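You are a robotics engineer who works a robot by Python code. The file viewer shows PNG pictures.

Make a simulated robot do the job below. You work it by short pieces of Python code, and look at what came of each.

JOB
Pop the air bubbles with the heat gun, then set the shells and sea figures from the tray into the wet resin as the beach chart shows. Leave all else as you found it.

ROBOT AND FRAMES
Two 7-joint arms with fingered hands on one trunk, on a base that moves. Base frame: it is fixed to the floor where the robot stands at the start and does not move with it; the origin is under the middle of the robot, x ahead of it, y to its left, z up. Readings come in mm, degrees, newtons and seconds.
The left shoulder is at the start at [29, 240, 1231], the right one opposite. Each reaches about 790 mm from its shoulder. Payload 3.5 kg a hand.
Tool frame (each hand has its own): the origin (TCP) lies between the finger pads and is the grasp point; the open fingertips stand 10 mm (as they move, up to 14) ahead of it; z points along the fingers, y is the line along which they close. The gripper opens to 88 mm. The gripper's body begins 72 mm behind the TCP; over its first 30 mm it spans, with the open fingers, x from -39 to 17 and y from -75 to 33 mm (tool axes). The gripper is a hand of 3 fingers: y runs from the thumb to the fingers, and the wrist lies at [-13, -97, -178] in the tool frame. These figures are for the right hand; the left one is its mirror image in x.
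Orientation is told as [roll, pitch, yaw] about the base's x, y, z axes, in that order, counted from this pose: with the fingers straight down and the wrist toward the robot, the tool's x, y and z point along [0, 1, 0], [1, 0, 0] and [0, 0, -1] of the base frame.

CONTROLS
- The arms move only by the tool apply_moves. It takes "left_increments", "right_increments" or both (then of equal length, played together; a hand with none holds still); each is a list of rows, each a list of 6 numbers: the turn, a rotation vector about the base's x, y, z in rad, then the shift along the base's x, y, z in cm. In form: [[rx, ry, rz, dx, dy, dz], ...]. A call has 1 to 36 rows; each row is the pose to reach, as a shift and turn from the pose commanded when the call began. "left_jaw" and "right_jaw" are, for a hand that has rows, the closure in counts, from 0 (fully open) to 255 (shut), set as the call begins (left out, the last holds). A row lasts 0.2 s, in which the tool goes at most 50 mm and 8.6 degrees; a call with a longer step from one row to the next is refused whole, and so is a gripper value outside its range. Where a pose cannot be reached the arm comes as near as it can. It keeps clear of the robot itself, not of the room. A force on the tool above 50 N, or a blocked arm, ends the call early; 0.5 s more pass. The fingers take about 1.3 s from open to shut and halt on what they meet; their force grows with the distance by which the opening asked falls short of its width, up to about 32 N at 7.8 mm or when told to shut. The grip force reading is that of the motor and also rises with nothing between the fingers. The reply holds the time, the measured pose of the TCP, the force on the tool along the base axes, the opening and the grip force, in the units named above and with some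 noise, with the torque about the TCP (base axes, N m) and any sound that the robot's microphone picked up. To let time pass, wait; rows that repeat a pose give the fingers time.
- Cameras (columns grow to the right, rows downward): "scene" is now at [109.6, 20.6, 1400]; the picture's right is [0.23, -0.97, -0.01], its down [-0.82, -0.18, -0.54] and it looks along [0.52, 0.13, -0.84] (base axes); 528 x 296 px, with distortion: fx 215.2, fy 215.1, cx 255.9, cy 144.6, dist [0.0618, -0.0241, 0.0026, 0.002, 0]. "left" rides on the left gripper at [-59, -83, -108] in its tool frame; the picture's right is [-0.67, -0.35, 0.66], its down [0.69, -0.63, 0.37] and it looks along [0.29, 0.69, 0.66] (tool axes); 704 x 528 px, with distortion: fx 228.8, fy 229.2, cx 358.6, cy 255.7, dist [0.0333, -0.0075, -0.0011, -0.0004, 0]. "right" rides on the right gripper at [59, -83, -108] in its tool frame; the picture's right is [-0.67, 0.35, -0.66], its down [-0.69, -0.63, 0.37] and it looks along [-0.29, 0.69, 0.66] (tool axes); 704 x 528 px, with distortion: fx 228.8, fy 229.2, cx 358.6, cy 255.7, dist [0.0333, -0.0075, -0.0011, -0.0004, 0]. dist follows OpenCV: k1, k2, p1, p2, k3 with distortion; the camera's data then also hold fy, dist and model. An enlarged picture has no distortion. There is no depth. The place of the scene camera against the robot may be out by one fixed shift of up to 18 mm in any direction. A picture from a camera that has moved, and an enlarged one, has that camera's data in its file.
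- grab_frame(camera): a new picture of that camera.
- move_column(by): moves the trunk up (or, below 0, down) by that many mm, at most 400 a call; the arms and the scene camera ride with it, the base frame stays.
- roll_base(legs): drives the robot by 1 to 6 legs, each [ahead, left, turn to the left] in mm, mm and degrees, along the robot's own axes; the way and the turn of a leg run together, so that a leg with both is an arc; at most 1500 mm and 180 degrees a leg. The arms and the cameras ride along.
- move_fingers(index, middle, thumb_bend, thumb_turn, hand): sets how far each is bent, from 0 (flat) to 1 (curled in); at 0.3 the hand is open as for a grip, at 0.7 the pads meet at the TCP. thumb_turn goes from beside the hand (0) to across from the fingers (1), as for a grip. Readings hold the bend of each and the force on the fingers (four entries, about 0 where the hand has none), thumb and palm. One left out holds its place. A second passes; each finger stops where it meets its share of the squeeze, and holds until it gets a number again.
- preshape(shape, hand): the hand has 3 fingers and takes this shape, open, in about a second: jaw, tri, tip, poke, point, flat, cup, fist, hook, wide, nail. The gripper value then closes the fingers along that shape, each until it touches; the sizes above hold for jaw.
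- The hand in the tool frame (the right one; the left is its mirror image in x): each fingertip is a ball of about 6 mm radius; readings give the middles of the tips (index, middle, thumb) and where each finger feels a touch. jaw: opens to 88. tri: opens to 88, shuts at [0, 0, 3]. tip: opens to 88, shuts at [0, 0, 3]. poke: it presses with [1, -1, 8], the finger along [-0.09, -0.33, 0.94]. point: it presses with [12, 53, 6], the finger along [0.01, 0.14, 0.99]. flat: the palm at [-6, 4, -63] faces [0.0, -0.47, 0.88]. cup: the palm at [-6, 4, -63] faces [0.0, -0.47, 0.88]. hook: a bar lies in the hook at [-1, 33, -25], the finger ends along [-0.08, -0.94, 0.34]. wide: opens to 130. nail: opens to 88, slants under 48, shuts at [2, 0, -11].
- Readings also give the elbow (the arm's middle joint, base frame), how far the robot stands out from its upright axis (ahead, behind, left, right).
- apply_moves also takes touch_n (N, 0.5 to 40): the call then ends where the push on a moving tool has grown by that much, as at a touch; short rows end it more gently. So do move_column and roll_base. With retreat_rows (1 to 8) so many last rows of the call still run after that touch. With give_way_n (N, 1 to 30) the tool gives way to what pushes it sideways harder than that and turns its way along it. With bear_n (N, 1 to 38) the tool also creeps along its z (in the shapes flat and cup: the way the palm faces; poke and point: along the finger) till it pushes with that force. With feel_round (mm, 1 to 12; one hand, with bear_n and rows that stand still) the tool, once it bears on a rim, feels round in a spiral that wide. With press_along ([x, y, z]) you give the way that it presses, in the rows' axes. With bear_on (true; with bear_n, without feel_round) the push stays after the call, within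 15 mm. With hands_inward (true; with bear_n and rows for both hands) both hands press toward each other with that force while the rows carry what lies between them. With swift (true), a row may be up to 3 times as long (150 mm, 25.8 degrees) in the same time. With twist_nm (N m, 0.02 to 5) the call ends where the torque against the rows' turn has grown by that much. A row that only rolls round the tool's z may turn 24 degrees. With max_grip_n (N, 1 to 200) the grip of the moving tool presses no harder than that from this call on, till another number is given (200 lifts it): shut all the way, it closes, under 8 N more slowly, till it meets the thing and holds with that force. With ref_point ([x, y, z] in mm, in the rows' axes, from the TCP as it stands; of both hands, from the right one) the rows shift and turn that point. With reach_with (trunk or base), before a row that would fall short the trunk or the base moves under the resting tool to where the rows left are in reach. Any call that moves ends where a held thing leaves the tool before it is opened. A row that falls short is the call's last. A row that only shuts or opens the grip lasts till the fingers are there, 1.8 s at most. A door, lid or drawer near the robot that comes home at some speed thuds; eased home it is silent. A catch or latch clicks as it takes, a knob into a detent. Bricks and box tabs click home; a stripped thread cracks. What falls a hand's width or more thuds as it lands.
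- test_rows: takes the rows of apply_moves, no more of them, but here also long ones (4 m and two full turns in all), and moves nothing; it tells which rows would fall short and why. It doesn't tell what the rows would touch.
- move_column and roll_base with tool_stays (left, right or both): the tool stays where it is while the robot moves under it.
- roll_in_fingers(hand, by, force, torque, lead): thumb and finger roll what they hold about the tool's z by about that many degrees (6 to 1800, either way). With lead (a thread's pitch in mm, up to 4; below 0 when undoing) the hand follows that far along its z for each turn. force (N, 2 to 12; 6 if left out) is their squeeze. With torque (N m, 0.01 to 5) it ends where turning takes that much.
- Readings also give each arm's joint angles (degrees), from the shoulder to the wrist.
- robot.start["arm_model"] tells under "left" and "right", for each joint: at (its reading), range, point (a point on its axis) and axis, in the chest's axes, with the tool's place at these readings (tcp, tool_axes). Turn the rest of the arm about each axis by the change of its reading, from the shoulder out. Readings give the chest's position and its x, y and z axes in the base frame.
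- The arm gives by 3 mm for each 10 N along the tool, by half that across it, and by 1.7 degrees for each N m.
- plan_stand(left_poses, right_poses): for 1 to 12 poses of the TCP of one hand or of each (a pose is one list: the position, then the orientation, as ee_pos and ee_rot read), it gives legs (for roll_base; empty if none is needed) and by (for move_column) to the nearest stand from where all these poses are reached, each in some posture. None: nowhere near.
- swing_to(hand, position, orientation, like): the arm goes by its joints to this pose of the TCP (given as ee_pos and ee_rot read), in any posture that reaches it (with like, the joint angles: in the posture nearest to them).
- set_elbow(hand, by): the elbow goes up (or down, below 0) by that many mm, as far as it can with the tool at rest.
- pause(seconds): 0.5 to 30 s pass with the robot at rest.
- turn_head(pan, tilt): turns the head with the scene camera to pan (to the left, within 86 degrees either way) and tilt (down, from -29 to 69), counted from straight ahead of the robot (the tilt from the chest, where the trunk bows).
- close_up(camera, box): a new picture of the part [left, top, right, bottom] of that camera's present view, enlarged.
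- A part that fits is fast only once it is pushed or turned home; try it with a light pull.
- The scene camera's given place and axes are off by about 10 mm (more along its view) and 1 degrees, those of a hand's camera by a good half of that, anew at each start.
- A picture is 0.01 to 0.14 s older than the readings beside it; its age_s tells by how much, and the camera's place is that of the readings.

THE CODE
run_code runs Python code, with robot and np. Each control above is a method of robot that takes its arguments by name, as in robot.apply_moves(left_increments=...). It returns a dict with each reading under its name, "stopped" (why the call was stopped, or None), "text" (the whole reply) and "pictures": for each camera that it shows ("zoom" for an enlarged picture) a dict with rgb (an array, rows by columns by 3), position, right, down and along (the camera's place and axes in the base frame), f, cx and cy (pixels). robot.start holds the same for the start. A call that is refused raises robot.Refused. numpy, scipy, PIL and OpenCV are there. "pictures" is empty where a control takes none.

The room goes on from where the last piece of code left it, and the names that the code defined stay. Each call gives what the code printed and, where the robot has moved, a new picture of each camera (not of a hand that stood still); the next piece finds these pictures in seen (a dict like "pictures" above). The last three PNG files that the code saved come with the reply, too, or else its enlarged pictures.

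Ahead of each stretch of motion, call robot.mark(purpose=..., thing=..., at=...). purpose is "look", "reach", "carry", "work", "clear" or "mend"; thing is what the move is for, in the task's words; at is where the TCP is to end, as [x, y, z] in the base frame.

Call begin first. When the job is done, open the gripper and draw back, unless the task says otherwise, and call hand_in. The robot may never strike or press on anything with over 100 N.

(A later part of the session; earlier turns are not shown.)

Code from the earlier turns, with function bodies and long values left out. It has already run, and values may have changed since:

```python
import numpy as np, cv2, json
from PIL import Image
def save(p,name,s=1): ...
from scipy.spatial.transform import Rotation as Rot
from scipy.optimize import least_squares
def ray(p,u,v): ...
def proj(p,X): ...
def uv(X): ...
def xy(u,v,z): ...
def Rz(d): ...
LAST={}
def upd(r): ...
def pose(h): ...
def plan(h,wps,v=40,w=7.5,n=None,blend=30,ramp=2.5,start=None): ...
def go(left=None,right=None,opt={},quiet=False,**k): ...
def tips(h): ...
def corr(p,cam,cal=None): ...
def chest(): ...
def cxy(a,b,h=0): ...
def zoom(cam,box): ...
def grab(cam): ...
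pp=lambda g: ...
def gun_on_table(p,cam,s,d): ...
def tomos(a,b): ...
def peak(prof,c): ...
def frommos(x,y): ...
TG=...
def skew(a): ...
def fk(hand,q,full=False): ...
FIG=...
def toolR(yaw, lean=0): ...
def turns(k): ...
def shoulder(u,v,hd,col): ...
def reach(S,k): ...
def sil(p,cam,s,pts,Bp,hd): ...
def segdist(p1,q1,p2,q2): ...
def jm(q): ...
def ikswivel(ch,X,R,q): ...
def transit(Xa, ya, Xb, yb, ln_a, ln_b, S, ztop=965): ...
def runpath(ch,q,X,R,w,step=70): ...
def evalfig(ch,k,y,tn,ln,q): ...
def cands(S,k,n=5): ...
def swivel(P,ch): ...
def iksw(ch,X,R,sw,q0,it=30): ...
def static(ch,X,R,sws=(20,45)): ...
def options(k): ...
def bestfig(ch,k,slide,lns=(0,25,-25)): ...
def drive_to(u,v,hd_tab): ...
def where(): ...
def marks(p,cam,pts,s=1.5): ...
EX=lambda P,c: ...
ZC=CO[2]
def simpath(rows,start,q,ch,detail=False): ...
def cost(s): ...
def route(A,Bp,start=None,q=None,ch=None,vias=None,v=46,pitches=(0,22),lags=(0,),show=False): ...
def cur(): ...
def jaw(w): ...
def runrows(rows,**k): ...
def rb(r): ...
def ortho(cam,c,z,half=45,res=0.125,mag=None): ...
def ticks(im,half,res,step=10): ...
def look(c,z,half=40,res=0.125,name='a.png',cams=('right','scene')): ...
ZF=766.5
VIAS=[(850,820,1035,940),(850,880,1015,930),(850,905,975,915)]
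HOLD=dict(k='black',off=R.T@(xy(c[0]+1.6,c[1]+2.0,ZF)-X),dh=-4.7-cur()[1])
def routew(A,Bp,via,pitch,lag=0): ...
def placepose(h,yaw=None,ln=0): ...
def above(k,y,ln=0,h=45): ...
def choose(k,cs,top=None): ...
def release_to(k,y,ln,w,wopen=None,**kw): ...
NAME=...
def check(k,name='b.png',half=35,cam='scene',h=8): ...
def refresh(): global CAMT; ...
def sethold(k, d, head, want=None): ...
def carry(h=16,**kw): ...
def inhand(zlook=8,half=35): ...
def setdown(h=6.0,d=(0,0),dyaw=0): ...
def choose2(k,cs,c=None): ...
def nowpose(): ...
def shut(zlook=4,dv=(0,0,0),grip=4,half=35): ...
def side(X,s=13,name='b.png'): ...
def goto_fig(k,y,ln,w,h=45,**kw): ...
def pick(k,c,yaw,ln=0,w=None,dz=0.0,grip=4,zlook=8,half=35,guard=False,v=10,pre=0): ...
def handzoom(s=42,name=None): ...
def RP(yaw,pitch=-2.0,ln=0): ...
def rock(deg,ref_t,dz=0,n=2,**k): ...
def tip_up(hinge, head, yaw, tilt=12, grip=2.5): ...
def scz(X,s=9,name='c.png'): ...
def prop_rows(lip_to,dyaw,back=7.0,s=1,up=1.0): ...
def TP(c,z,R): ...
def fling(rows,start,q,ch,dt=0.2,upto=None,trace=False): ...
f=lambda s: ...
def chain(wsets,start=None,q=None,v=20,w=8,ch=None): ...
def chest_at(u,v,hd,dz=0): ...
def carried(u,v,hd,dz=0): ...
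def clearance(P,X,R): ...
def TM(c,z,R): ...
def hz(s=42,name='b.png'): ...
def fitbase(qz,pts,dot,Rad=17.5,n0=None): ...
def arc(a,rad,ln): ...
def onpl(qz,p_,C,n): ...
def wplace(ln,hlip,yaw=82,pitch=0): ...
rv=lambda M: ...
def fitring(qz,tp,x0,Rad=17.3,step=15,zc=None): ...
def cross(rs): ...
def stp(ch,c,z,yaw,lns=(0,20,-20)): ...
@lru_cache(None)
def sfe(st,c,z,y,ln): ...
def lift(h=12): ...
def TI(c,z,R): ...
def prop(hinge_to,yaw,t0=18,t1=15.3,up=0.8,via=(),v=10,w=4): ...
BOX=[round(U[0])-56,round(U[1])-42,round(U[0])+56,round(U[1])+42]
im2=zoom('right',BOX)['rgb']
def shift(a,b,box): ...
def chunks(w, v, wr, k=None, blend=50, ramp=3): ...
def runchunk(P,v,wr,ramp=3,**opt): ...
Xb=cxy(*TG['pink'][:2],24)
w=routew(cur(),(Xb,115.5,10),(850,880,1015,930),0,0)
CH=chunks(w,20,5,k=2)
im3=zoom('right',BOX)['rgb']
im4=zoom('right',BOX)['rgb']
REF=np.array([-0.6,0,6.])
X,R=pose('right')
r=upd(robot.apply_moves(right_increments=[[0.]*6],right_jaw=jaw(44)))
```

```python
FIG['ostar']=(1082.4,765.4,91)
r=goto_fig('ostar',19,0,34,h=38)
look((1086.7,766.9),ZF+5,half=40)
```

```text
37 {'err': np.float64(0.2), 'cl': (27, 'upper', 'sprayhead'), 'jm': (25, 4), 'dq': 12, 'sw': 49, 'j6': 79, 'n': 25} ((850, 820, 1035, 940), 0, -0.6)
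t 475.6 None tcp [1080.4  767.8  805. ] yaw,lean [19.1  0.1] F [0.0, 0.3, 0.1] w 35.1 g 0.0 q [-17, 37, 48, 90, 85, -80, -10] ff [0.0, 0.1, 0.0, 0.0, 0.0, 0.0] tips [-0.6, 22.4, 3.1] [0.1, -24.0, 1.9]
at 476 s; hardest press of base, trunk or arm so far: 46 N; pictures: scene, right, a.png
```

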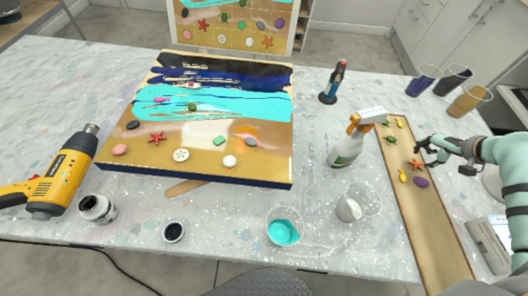

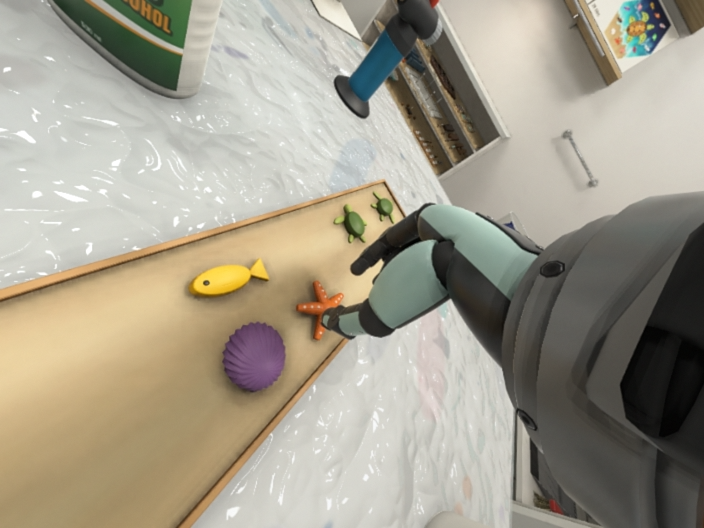

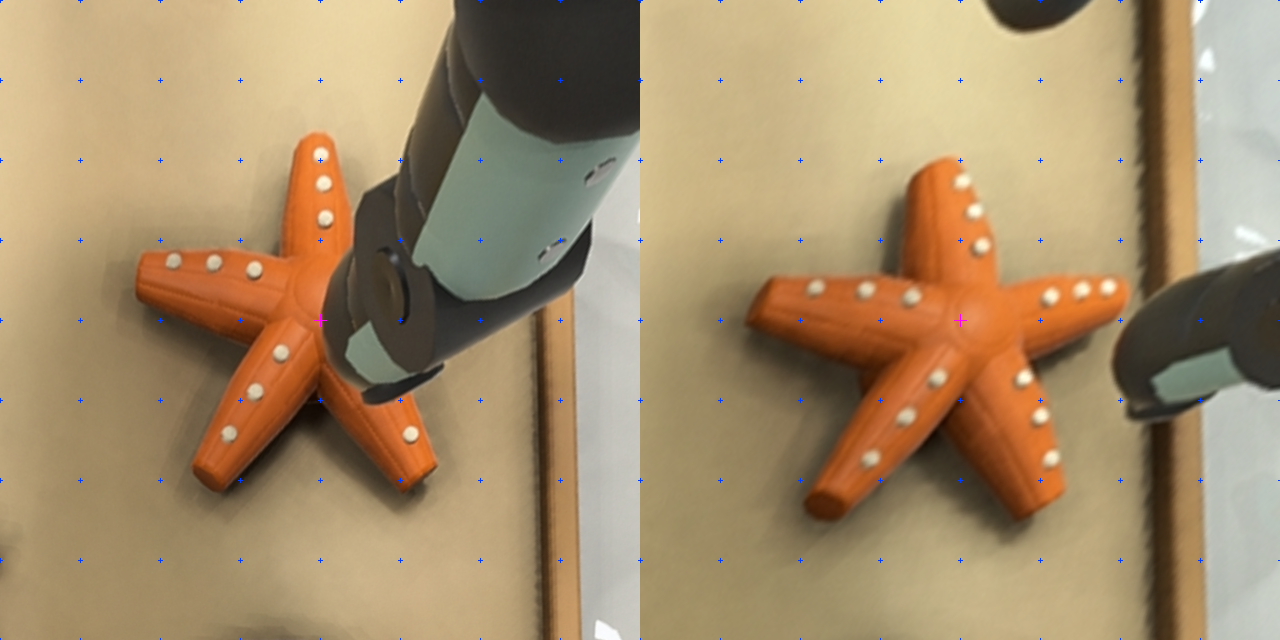

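```python
r=pick('ostar',(1082.5,766.6),18,0,dz=-0.4,grip=3.5,zlook=5,v=7);qz=hz(42)
```

```text
t 477.2 None tcp [1082.6  766.2  778.2] yaw,lean [18.2  0.1] F [0.0, -0.7, -0.6] w 35.1 g 0.1 q [-16, 35, 47, 87, 82, -77, -14] ff [0.0, 0.0, 0.1, 0.0, 0.0, 0.1] tips [-0.6, 22.4, 3.1] [0.1, -24.0, 1.9]
t 478.0 None tcp [1082.7  766.   776.1] yaw,lean [18.2  0.2] F [-0.1, -0.1, 0.6] w 23.4 g 0.1 q [-16, 34, 47, 87, 82, -76, -14] ff [0.3, 0.2, 0.0, 0.0, 0.3, 0.1] tips [0.1, 17.3, 2.8] [0.6, -16.0, 2.9] right_touch: [-, -, [0.9, -10.7, 3.1]]
t 478.5 None tcp [1082.7  766.   776.2] yaw,lean [18.2  0.2] F [0.3, -0.2, -0.8] w 20.1 g 3.4 q [-16, 34, 47, 87, 82, -77, -14] ff [2.6, 0.1, 0.0, 0.0, 2.5, 0.0] tips [0.5, 16.9, 3.4] [0.0, -14.7, 2.4] right_touch: [[0.8, 13.4, 2.8], -, [1.5, -9.7, 2.1]]
at 478 s; hardest press of base, trunk or arm so far: 46 N; pictures: scene, right, a.png, b.png
```

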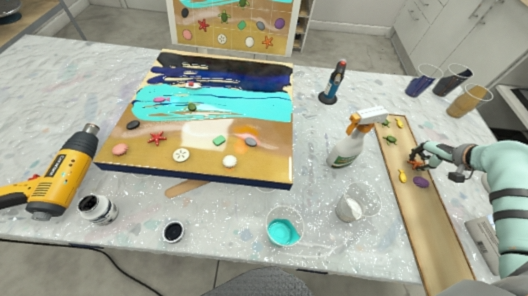

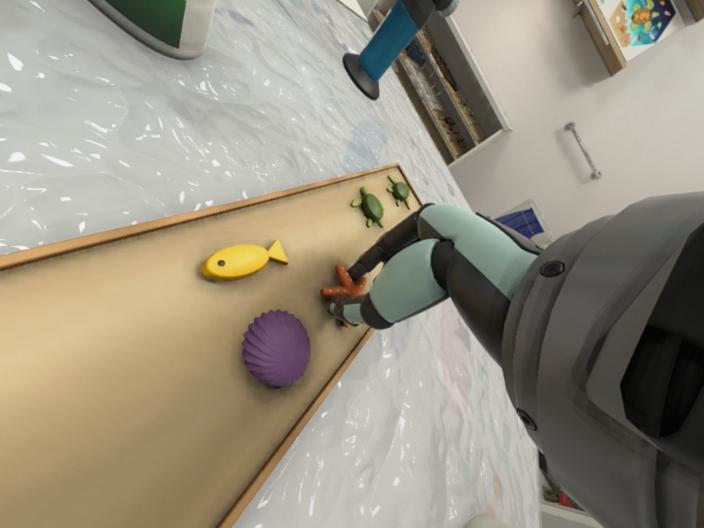

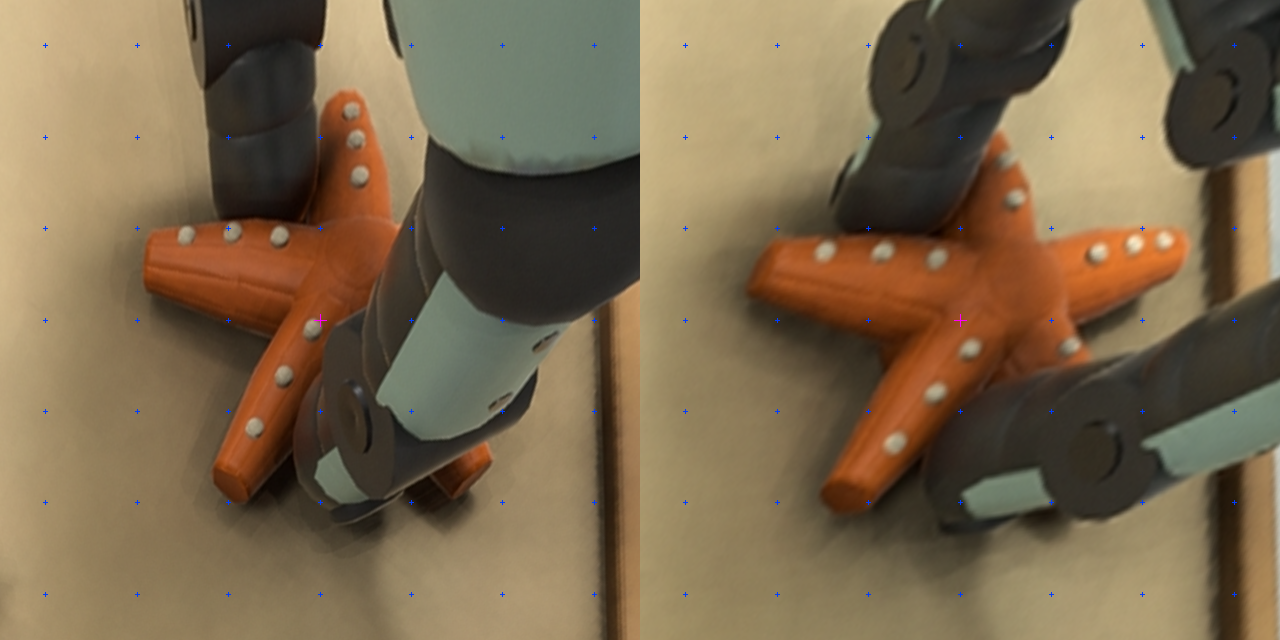

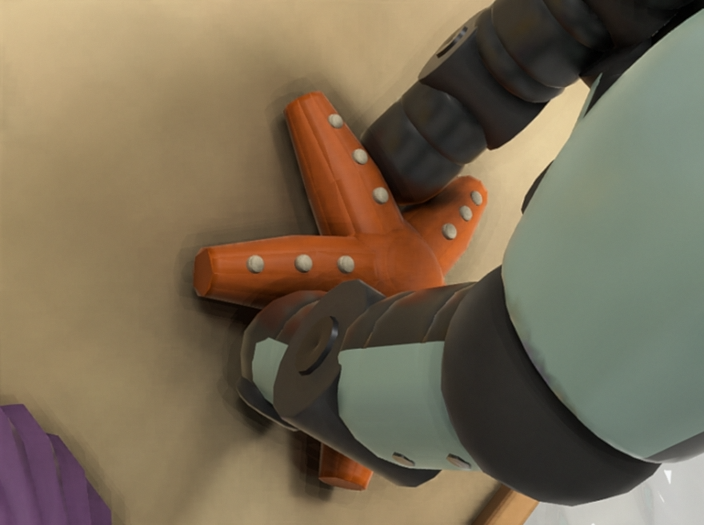

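```python
def carry2(h=14,Smax=0.15,vias=None,end=None,pitches=(0,),show=True):
    Xb=placepose(h)[0] if end is None else end
    X,R=pose('right');q=np.array(LAST['right_joint angles']);ch=chest();best=None
    for via in vias or VIAS:
      for pt in pitches:
        for lag in(-.6,0,.6):
            w=routew(cur(),(Xb,HOLD['yaw'],HOLD['ln']),via,pt,lag);rows=plan('right',w,v=34,w=8.2,blend=50);s=simpath(rows,(X,R),q,ch);S=fling(rows,(X,R),q,ch)
            c=cost(s)+S[2]*60
            if best is None or c<best[0]:best=(c,w,s,S,via,lag,len(rows))
    c,w,s,S,via,lag,n=best;k=min(1,Smax/max(S[2],abs(S[0])*.55));v=34*k;wr=8.2*k
    if show:print(via,lag,f(s),np.round(S,3).tolist(),'v',round(v))
    robot.mark(purpose='carry',thing=NAME[HOLD['k']],at=[float(x) for x in placepose(5.5)[0]])
    nn=len(plan('right',w,v=v,w=wr,blend=50,ramp=3))
    if nn<=36:
        rows=plan('right',w,v=v,w=wr,blend=50,ramp=3);assert s['cl'][0]>11 and s['err']<2;r=runrows(rows);rb(r);return r
    for P in chunks(w,v,wr,k=2):
        r=runchunk(P,v,wr)
        if r['stopped']:break
    return r
sethold('ostar',(3.4,2.0),92,want=117)
r=carry2(h=14,Smax=0.17);inhand(5)
```

```text
{'k': 'ostar', 'off': array([-3.8,  0.5,  9.7]), 'yaw': np.float64(115.6), 'ln': np.float64(0.19999999999999998)}
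(850, 820, 1035, 940) 0.6 {'err': 0.2, 'cl': (36, 'fore', 'sprayhead'), 'jm': (19, 4), 'dq': 6, 'sw': 59, 'j6': 77, 'n': 25} [-0.214, 0.164, 0.02] v 34
t 484.4 None tcp [627.  643.5 893.6] yaw,lean [115.3  -0. ] F [0.2, 0.5, 0.3] w 16.4 g 3.2 q [24, 53, -20, 121, 111, -94, -11] ff [3.5, 0.0, 0.0, 0.0, 3.1, 0.1] tips [0.5, 16.9, 3.4] [-0.9, -14.0, 2.7] right_touch: [[0.3, 13.5, 2.4], -, [0.2, -9.6, 3.4]]
predicted [624.9 646.8 883.9] target [623.1 645.7 870. ]
at 484 s; hardest press of base, trunk or arm so far: 46 N; pictures: scene, right, a.png, b.png
```

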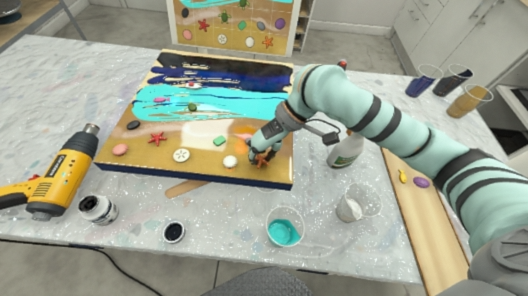

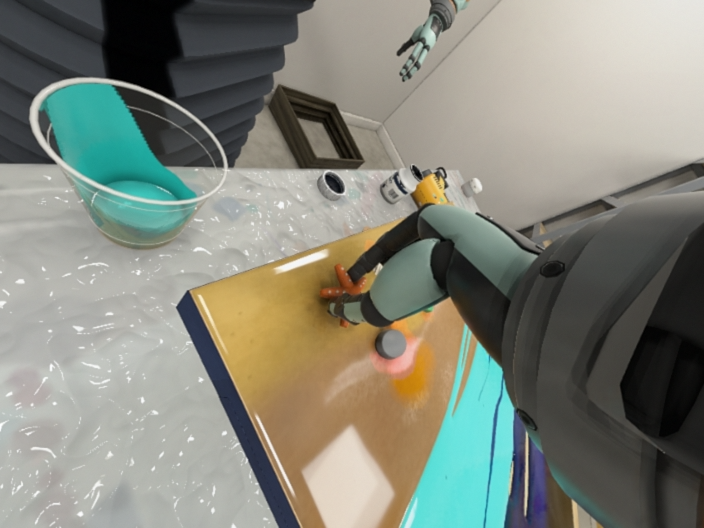

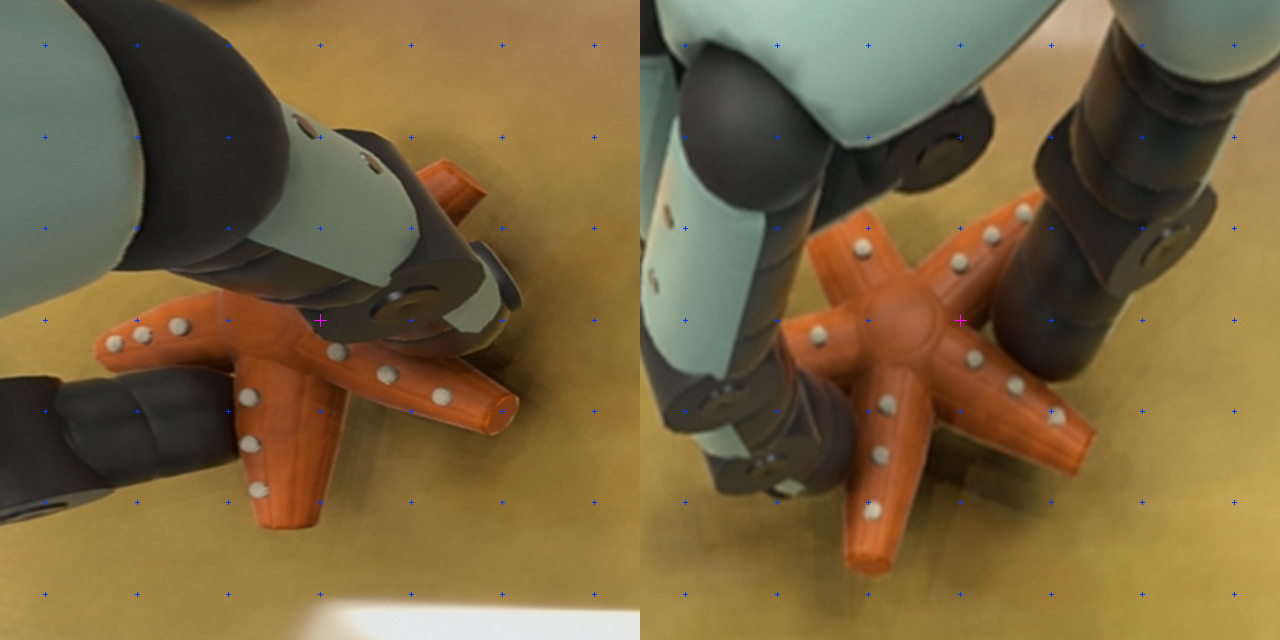

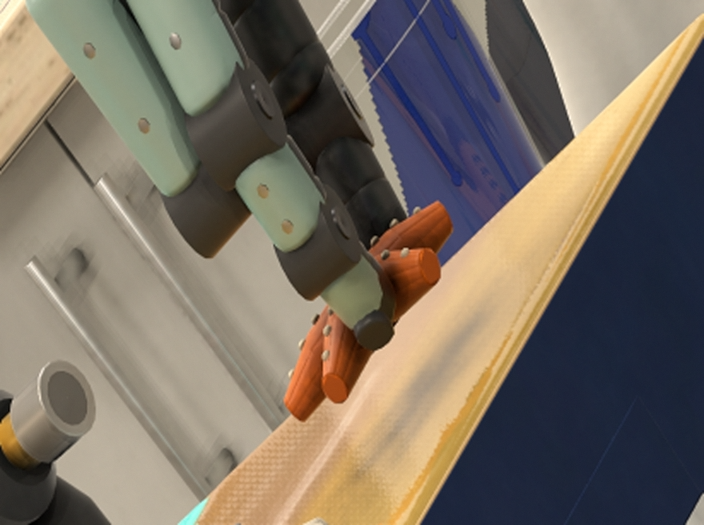

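```python
setdown(h=4.2,d=(1.0,0))
FIG['purple']=(1081,710.4,161)
r=release_to('purple',71,0,41,wopen=34)
check('ostar','b.png',h=6)
o=[ticks(ortho(cam,(1082,708),ZF+0.5,30,30/320)[0],30,30/320) for cam in('right','scene')];save(np.hstack(o),'a.png')
o=[ticks(ortho(cam,(1036,728),ZF+5,30,30/320)[0],30,30/320) for cam in('right','scene')];save(np.hstack(o),'c.png');print(uv(grab('right')['position']))
```

```text
t 485.4 None tcp [624.3 641.2 883.5] yaw,lean [115.9  -0.1] F [0.8, 1.1, -0.6] w 16.4 g 3.3 q [23, 51, -19, 120, 110, -95, -12] ff [3.6, 0.0, 0.0, 0.1, 3.3, 0.1] tips [0.5, 16.9, 3.4] [-0.9, -14.0, 2.7] right_touch: [[-0.2, 13.4, 3.2], -, [0.8, -10.5, 2.2]]
bottom at [622.1 644.4   3.8]
t 486.7 None tcp [624.5 641.1 883.6] yaw,lean [115.9  -0.1] F [0.0, -0.8, -0.9] w 32.7 g 0.1 q [23, 52, -19, 120, 110, -95, -12] ff [0.0, 0.0, 0.0, 0.1, 0.0, 0.1] tips [-0.3, 23.0, 3.6] [0.3, -24.2, 2.0]
30 {'err': np.float64(0.2), 'cl': (31, 'fore', 'towel'), 'jm': (16, 5), 'dq': 8, 'sw': 53, 'j6': 95, 'n': 19} ((850, 820, 1035, 940), 0, -0.6)
t 491.5 None tcp [1082.1  711.4  812.7] yaw,lean [70.9  0.5] F [-0.1, -0.2, -0.2] w 39.2 g 0.0 q [-18, 44, 49, 78, 121, -114, -49] ff [0.1, 0.1, 0.0, 0.0, 0.0, 0.1] tips [-0.3, 25.2, 2.8] [0.2, -27.6, 3.0]
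[1141.4  626.7  918.4]
at 492 s; hardest press of base, trunk or arm so far: 46 N; pictures: scene, right, b.png, a.png, c.png
```

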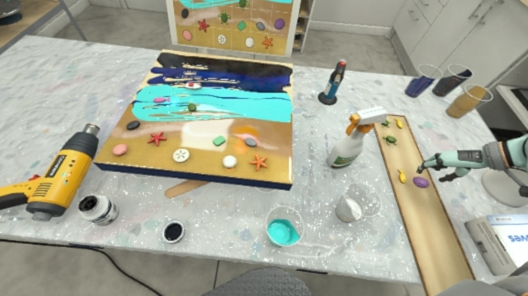

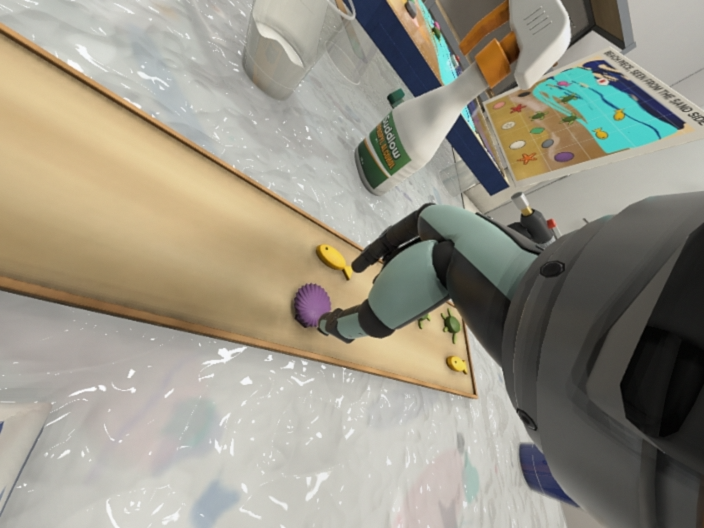

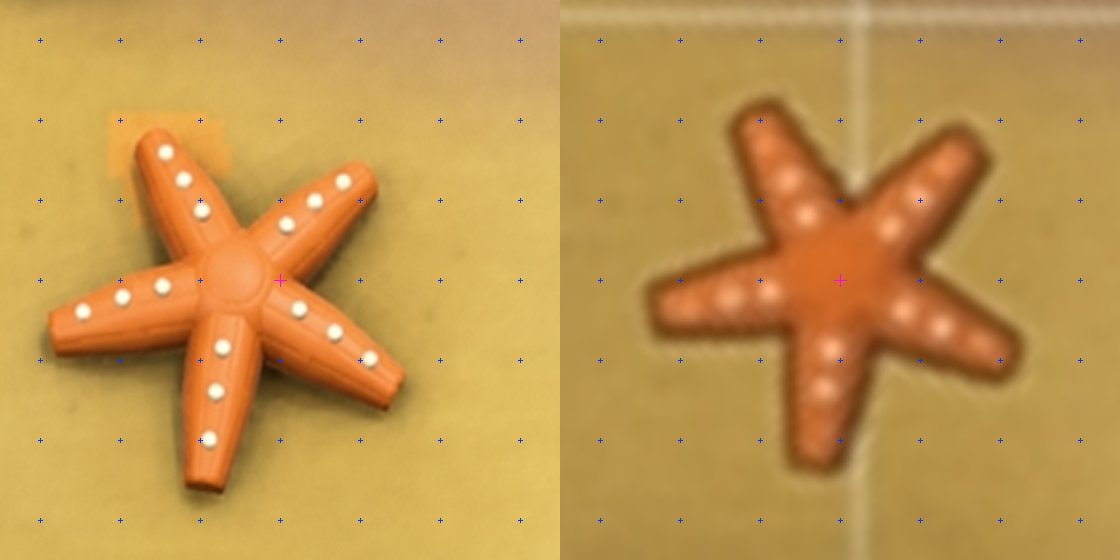

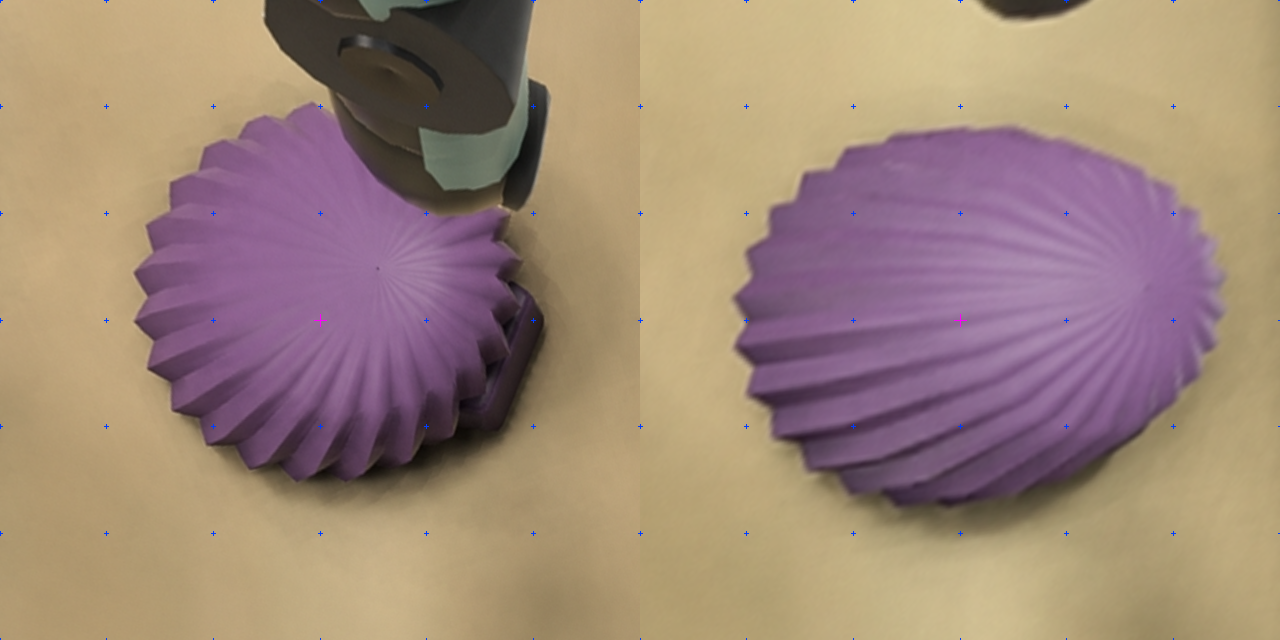

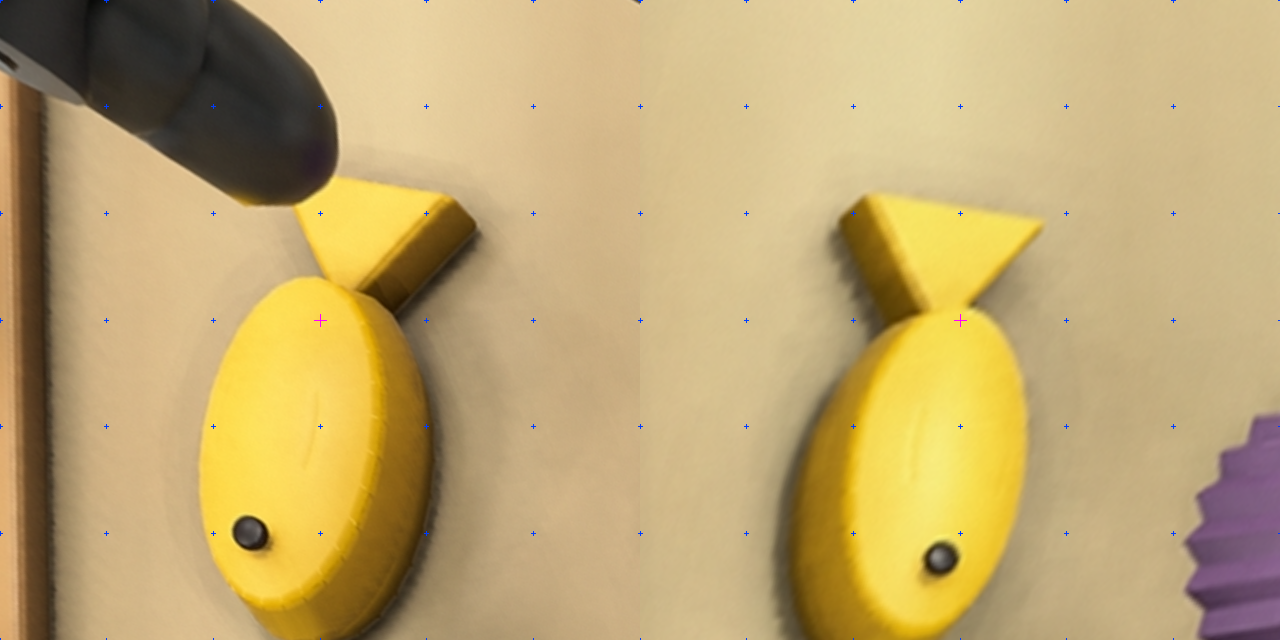

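```python
e=np.array([np.cos(np.radians(158.6)),np.sin(np.radians(158.6))]);hg=np.array([1100.6,702.7])+0.8*e
robot.mark(purpose='work',thing=NAME['purple'],at=[float(x) for x in xy(1038,745,ZF+17)])
Rk=RP(68.6,0);r=go(right=[TP(hg+16.2*e,ZF+19,Rk)],v=9,ramp=1.5,opt=dict(right_jaw=jaw(37.5)),quiet=True);rb(r)
r=tip_up(hg,158.6,68.6,tilt=18,grip=2.5)
qz=hz(50);scz(xy(1081,710,ZF+8),9,'c.png')
```

```text
t 492.6 None tcp [1084.6  708.4  788.1] yaw,lean [68.7 -0.3] F [0.1, -0.1, 0.4] w 37.4 g 0.1 q [-16, 42, 48, 74, 118, -112, -51] ff [0.1, 0.1, 0.0, 0.0, 0.1, 0.1] tips [-0.6, 24.5, 3.3] [-0.2, -26.4, 3.2]
t 493.9 None tcp [1082.6  708.3  777.4] yaw,lean [68.7  0.4] F [-0.3, -0.7, 0.2] w 37.4 g 0.0 q [-15, 41, 48, 74, 116, -110, -54] ff [0.7, 0.0, 0.1, 0.1, 0.2, 0.0] tips [-0.6, 24.5, 3.3] [0.2, -24.7, 2.9] right_touch: [[3.9, 27.1, 9.9], -, -]
t 494.8 None tcp [1084.1  708.7  775.8] yaw,lean [68.7  0.4] F [-0.8, 0.0, 1.9] w 29.1 g 2.8 q [-15, 41, 48, 73, 116, -110, -54] ff [2.3, 0.0, 0.0, 0.1, 2.7, 0.0] tips [-0.5, 20.0, 2.6] [0.0, -21.6, 3.8] right_touch: [[-1.4, 18.6, 6.9], -, [-0.7, -16.2, 3.9]]
t 496.0 None tcp [1079.4  710.5  784.6] yaw,lean [68.2  0.6] F [0.4, 0.2, 2.1] w 27.8 g 2.3 q [-16, 43, 41, 85, 101, -109, -40] ff [3.0, 0.1, 0.1, 0.0, 2.8, 0.0] tips [-0.5, 20.0, 2.6] [0.0, -21.6, 3.8] right_touch: [[-2.1, 17.3, 7.1], -, [0.0, -16.1, 2.9]]
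[array([1062.7,  717.8,  776. ]), array([1072.5,  720.5,  826.2]), array([1099.6,  702.5,  787.6])]
at 496 s; hardest press of base, trunk or arm so far: 46 N; pictures: scene, right, b.png, c.png
```

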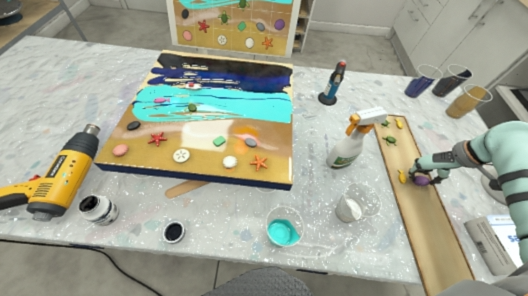

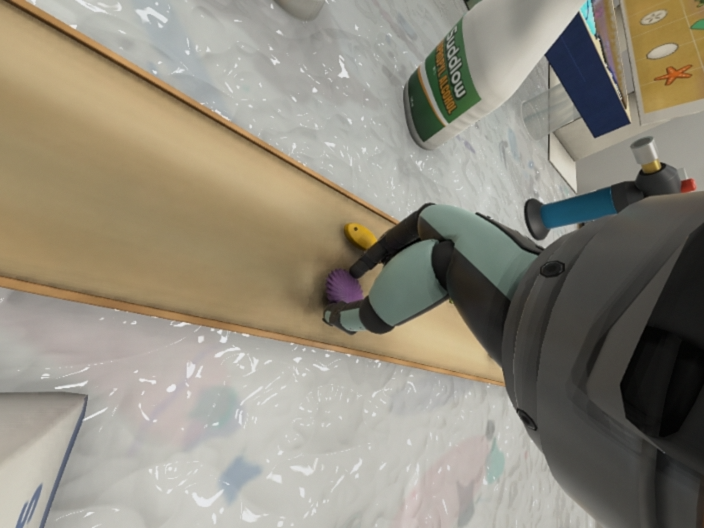

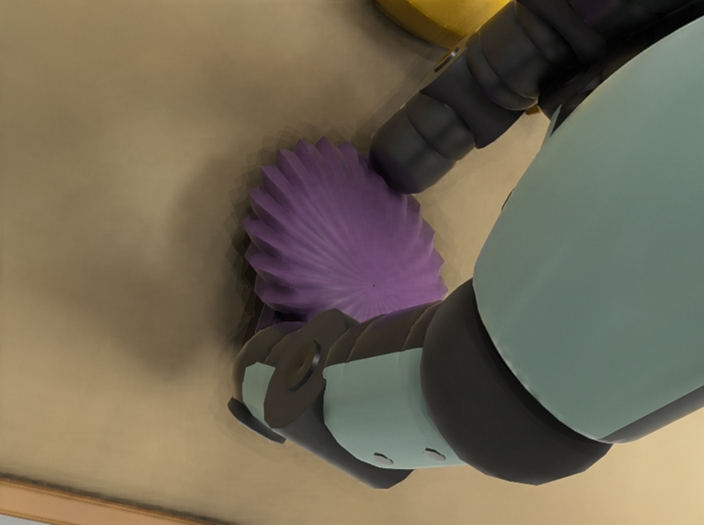

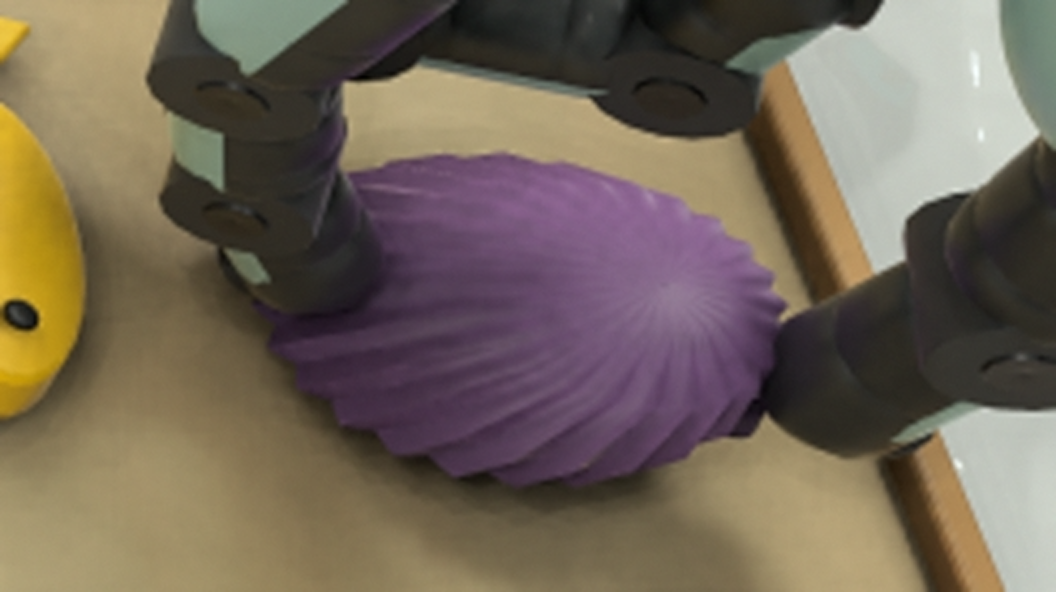

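```python
r=prop((1035,727.8),-4,up=0.4,via=[((1086,722),45),((1066,734),16),((1046,731),0)],v=8,w=5)
qz=hz(50);scz(xy(1036,738,ZF+8),10,'c.png');look((1036,738),ZF+5,half=40)
```

```text
t 499.8 None tcp [1037.7  744.   782.9] yaw,lean [-3.7 -0.3] F [0.5, 0.2, 1.5] w 26.9 g 2.4 q [-13, 34, 40, 99, 68, -97, 34] ff [2.0, 0.1, 0.0, 0.0, 1.4, 0.0] tips [0.3, 18.5, 3.1] [0.1, -18.5, 2.3] right_touch: [[-4.0, 18.1, 7.8], -, [-2.1, -13.3, 2.2]]
lip [1038.9  763.4  766.5] hinge [1036.6  727.2  776.7]
at 500 s; hardest press of base, trunk or arm so far: 46 N; pictures: scene, right, b.png, c.png, a.png
```

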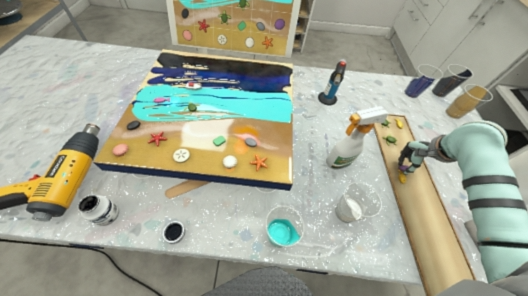

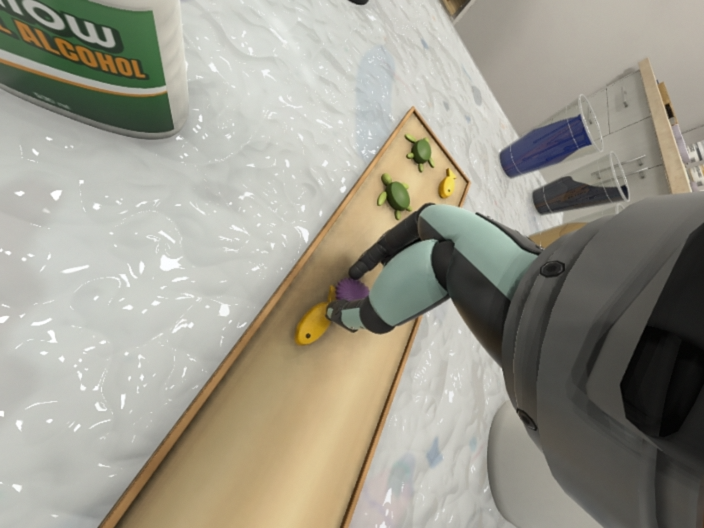

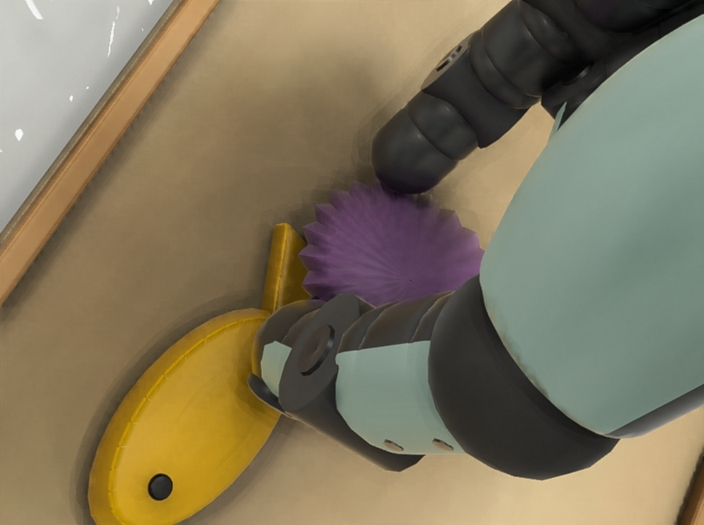

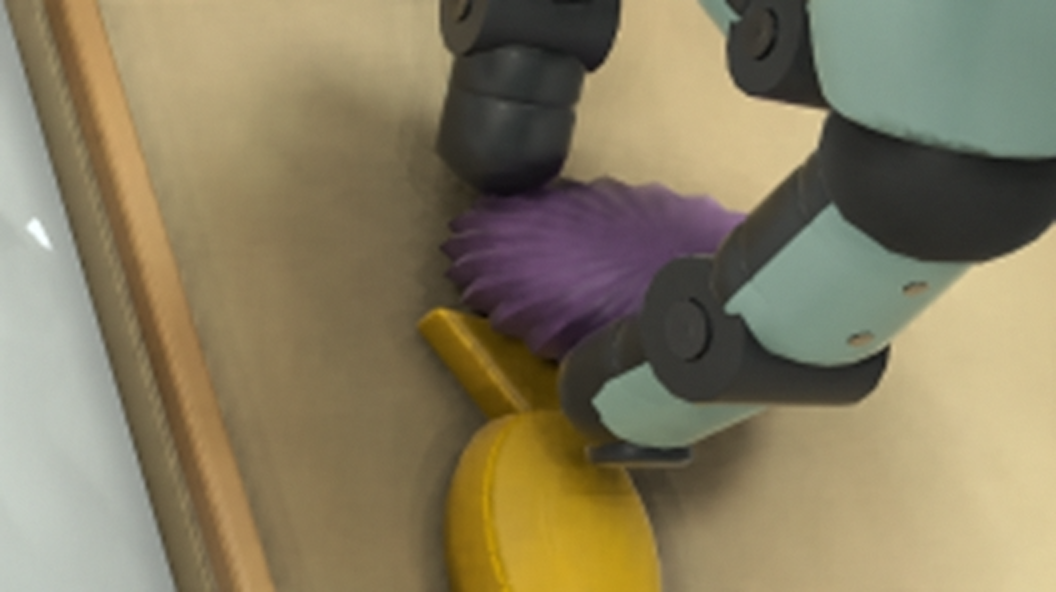

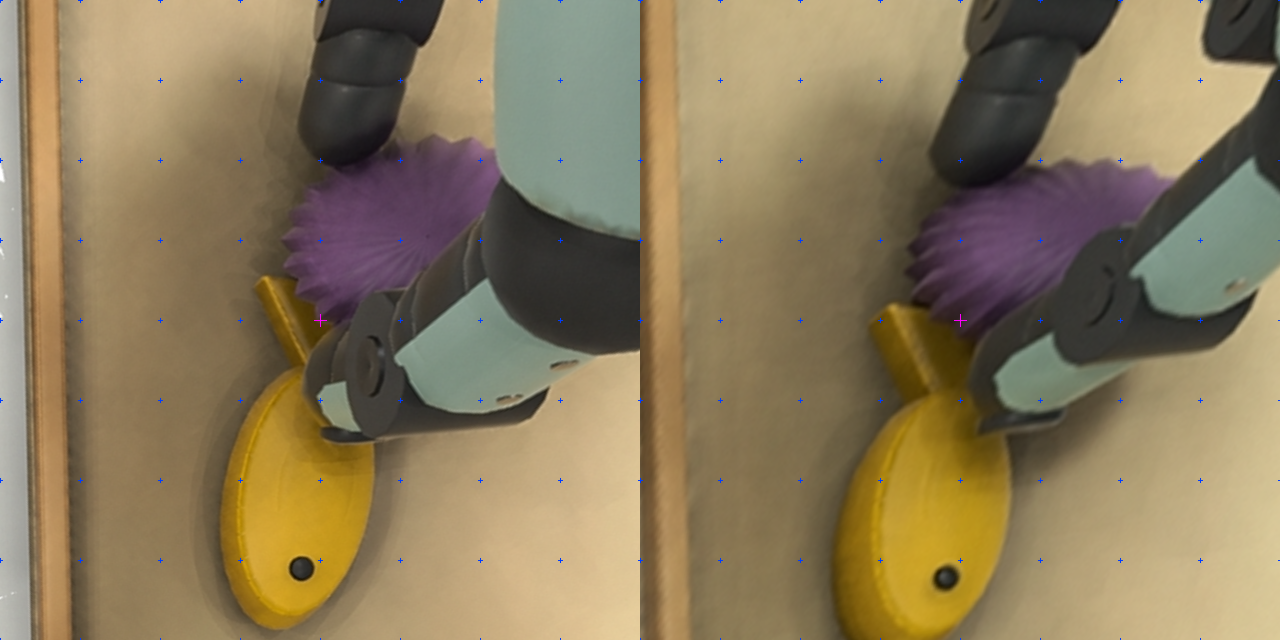

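```python
qz=hz(24,'b.png');im=np.array(Image.open('b.png')).astype(float);save(np.clip(255*(im/255)**.6,0,255),'b.png',2)
U=proj(corr(grab('scene'),'scene'),xy(1046,743,ZF+8))[0];s=7;p=zoom('scene',[U[0]-s*1.78,U[1]-s,U[0]+s*1.78,U[1]+s]);save(np.clip(255*(p['rgb']/255.)**.6,0,255),'c.png',2)
```

```text
at 500 s; hardest press of base, trunk or arm so far: 46 N; pictures: b.png, c.png
```

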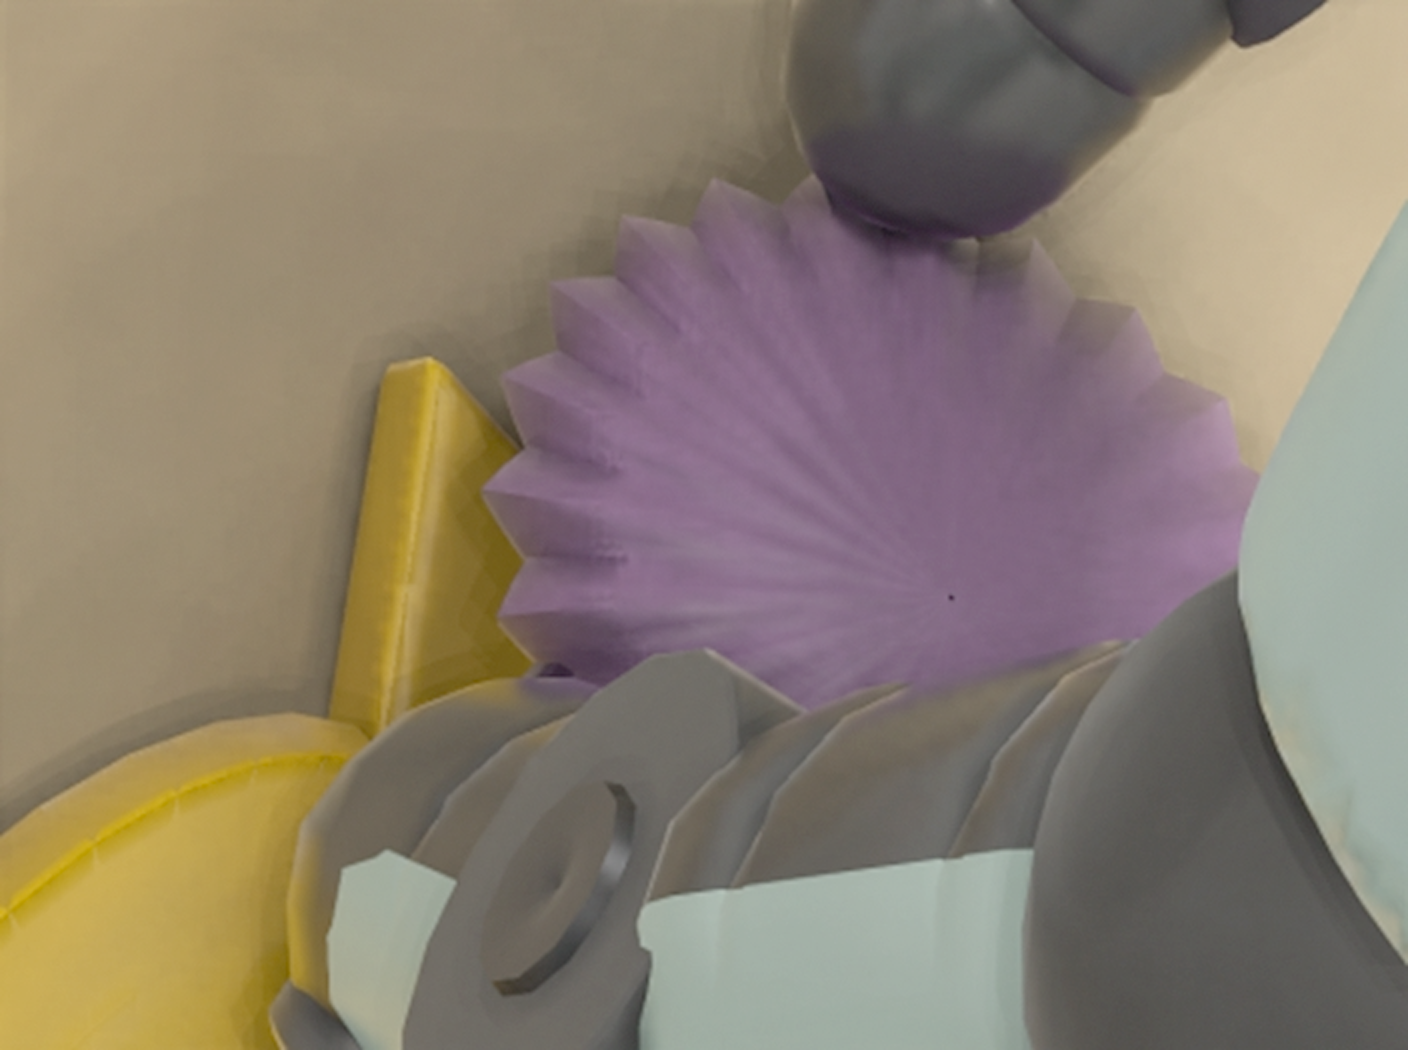

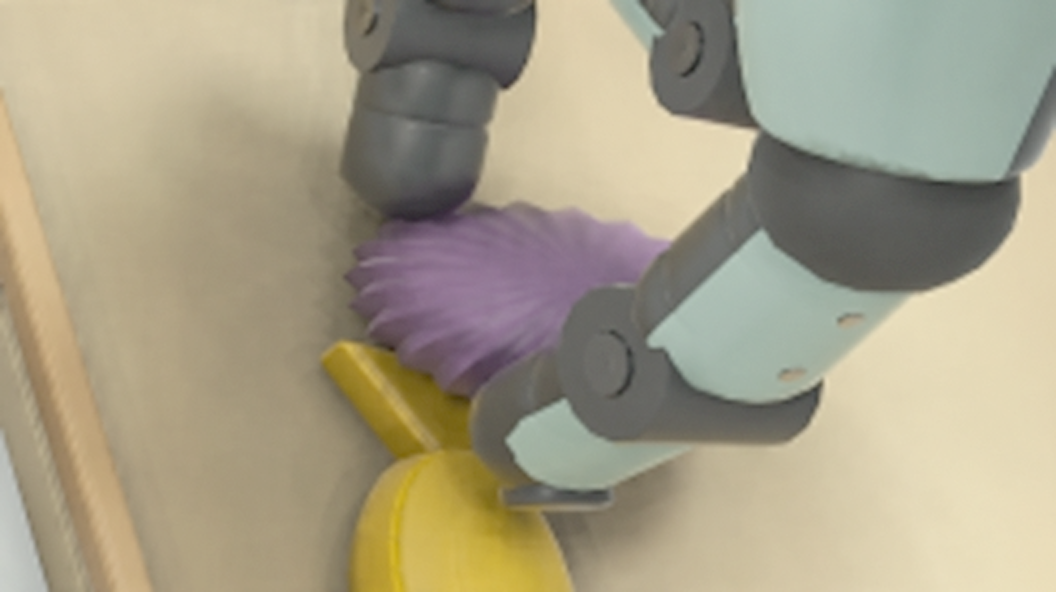

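```python
tp=np.array([(498,616),(482,490),(501,379),(552,283),(623,214),(713,179),(815,174)],float)/2
tp2=np.array([(1034,238),(1134,307),(1226,399)],float)/2
def fitring2(qz,pts,idx,x0,Rad=17.6):
    def model(x):
        Rm=Rot.from_rotvec(x[3:6]).as_matrix();a=np.radians(np.array(idx)*15.)
        return x[:3]+(np.c_[np.cos(a),np.sin(a),0*a]*Rad)@Rm.T,Rm
    s_=least_squares(lambda x:(proj(qz,model(x)[0])-pts).ravel(),x0);return s_.x[:3],model(s_.x)[1],np.round(np.abs(s_.fun).max(),2)
pts=np.vstack([tp,tp2]);idx=[0,-1,-2,-3,-4,-5,-6,-8,-9,-10]
for tl in(10,25,40):
    R0_=Rz(13.1-90+90)@Rot.from_euler('y',tl,degrees=True).as_matrix()@Rz(130)
    C,Rm,e_=fitring2(qz,pts,idx,np.r_[xy(1048,746,ZF+6),Rot.from_matrix(R0_).as_rotvec()]);n=Rm[:,2]
    dn=np.array([0,0,-1.]);dn-=n*(dn@n);dn/=np.linalg.norm(dn)
    o,r_=ray(qz,951/2,597/2);A=o+r_*((C+n*12-o)@n)/(r_@n);eh=C+n*12-A;L=np.linalg.norm(eh);eh/=L
    print(uv(C),np.round(uv(n),3).tolist(),'tilt',np.degrees(np.arccos(n[2])).round(1),'low',uv(C+17.6*dn),e_,'apex off',round(L,1),'lip dir',np.round(uv(eh),2).tolist(),'hinge',uv(C-21.3*eh))
print([uv(t) for t in tips('right')])
```

```text
[1048.9  747.   773.6] [-0.198, 0.383, 0.902] tilt 25.5 low [1041.6  761.1  766.1] 1.53 apex off 10.9 lip dir [0.42, 0.86, -0.27] hinge [1039.9  728.6  779.5]
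[1048.9  747.   773.6] [-0.198, 0.383, 0.902] tilt 25.5 low [1041.6  761.1  766.1] 1.53 apex off 10.9 lip dir [0.42, 0.86, -0.27] hinge [1039.9  728.6  779.5]
[1048.9  747.   773.6] [-0.198, 0.383, 0.902] tilt 25.5 low [1041.6  761.1  766.1] 1.53 apex off 10.9 lip dir [0.42, 0.86, -0.27] hinge [1039.9  728.6  779.5]
[array([1038.5,  760.9,  774.9]), array([1045.8,  752.7,  826. ]), array([1036.4,  725.6,  785.7])]
at 500 s; hardest press of base, trunk or arm so far: 46 N; pictures: none, as the robot has not moved
```

```python
r=upd(robot.apply_moves(right_increments=[[0,0,0,*map(float,xy(-5.2,-1.0,0)/10*k)] for k in(.4,.8,1)]));rb(r)
r=upd(robot.apply_moves(right_increments=[[0.]*6],right_jaw=jaw(36)));rb(r)
look((1040,740),ZF+5,half=40,name='c.png')
X,R=pose('right');Rk=RP(63,0,0)
robot.mark(purpose='reach',thing=NAME['purple'],at=[float(x) for x in xy(1044,745,ZF+10.3)])
ws=[(X+[0,0,15],RP(0,12)),TP((1043,745),ZF+31,RP(30,4)),TP((1044,745),ZF+27,Rk)]
r=go(right=ws,v=12,w=8,blend=10,ramp=2,opt=dict(right_jaw=jaw(44)),quiet=True);rb(r)
look((1042,742),ZF+5,half=40);qz=hz(45);save(np.clip(255*(np.array(Image.open('b.png'))/255.)**.7,0,255),'b.png',2)
```

```text
t 501.0 stopped in row 3 (right hand): the held thing left the tool; the commanded pose is now the measured one tcp [1033.3  743.6  782. ] yaw,lean [-3.8 -0.4] F [0.1, 0.0, 0.4] w 9.5 g 0.0 q [-14, 34, 39, 100, 68, -97, 34] ff [0.0, 0.0, 0.1, 0.0, 0.0, 0.0] tips [-0.1, 10.5, 4.4] [-0.1, -12.8, 1.8]
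t 502.3 None tcp [1033.9  742.9  783.2] yaw,lean [-3.8 -0.4] F [-0.6, -0.6, 1.6] w 36.0 g 0.1 q [-14, 34, 39, 100, 68, -97, 34] ff [1.6, 0.0, 0.1, 0.1, 0.0, 0.0] tips [0.2, 22.7, 2.9] [0.0, -24.9, 3.0] right_touch: [[2.8, 25.3, 9.8], -, -]
t 504.8 None tcp [1044.1  745.4  795.2] yaw,lean [63.1 -0.1] F [-0.7, -0.1, 0.0] w 44.0 g 0.0 q [-14, 43, 43, 80, 112, -102, -44] ff [0.0, 0.0, 0.0, 0.0, 0.0, 0.0] tips [0.2, 27.5, 4.1] [0.1, -28.4, 2.9]
at 505 s; hardest press of base, trunk or arm so far: 46 N; pictures: scene, right, c.png, a.png, b.png
```

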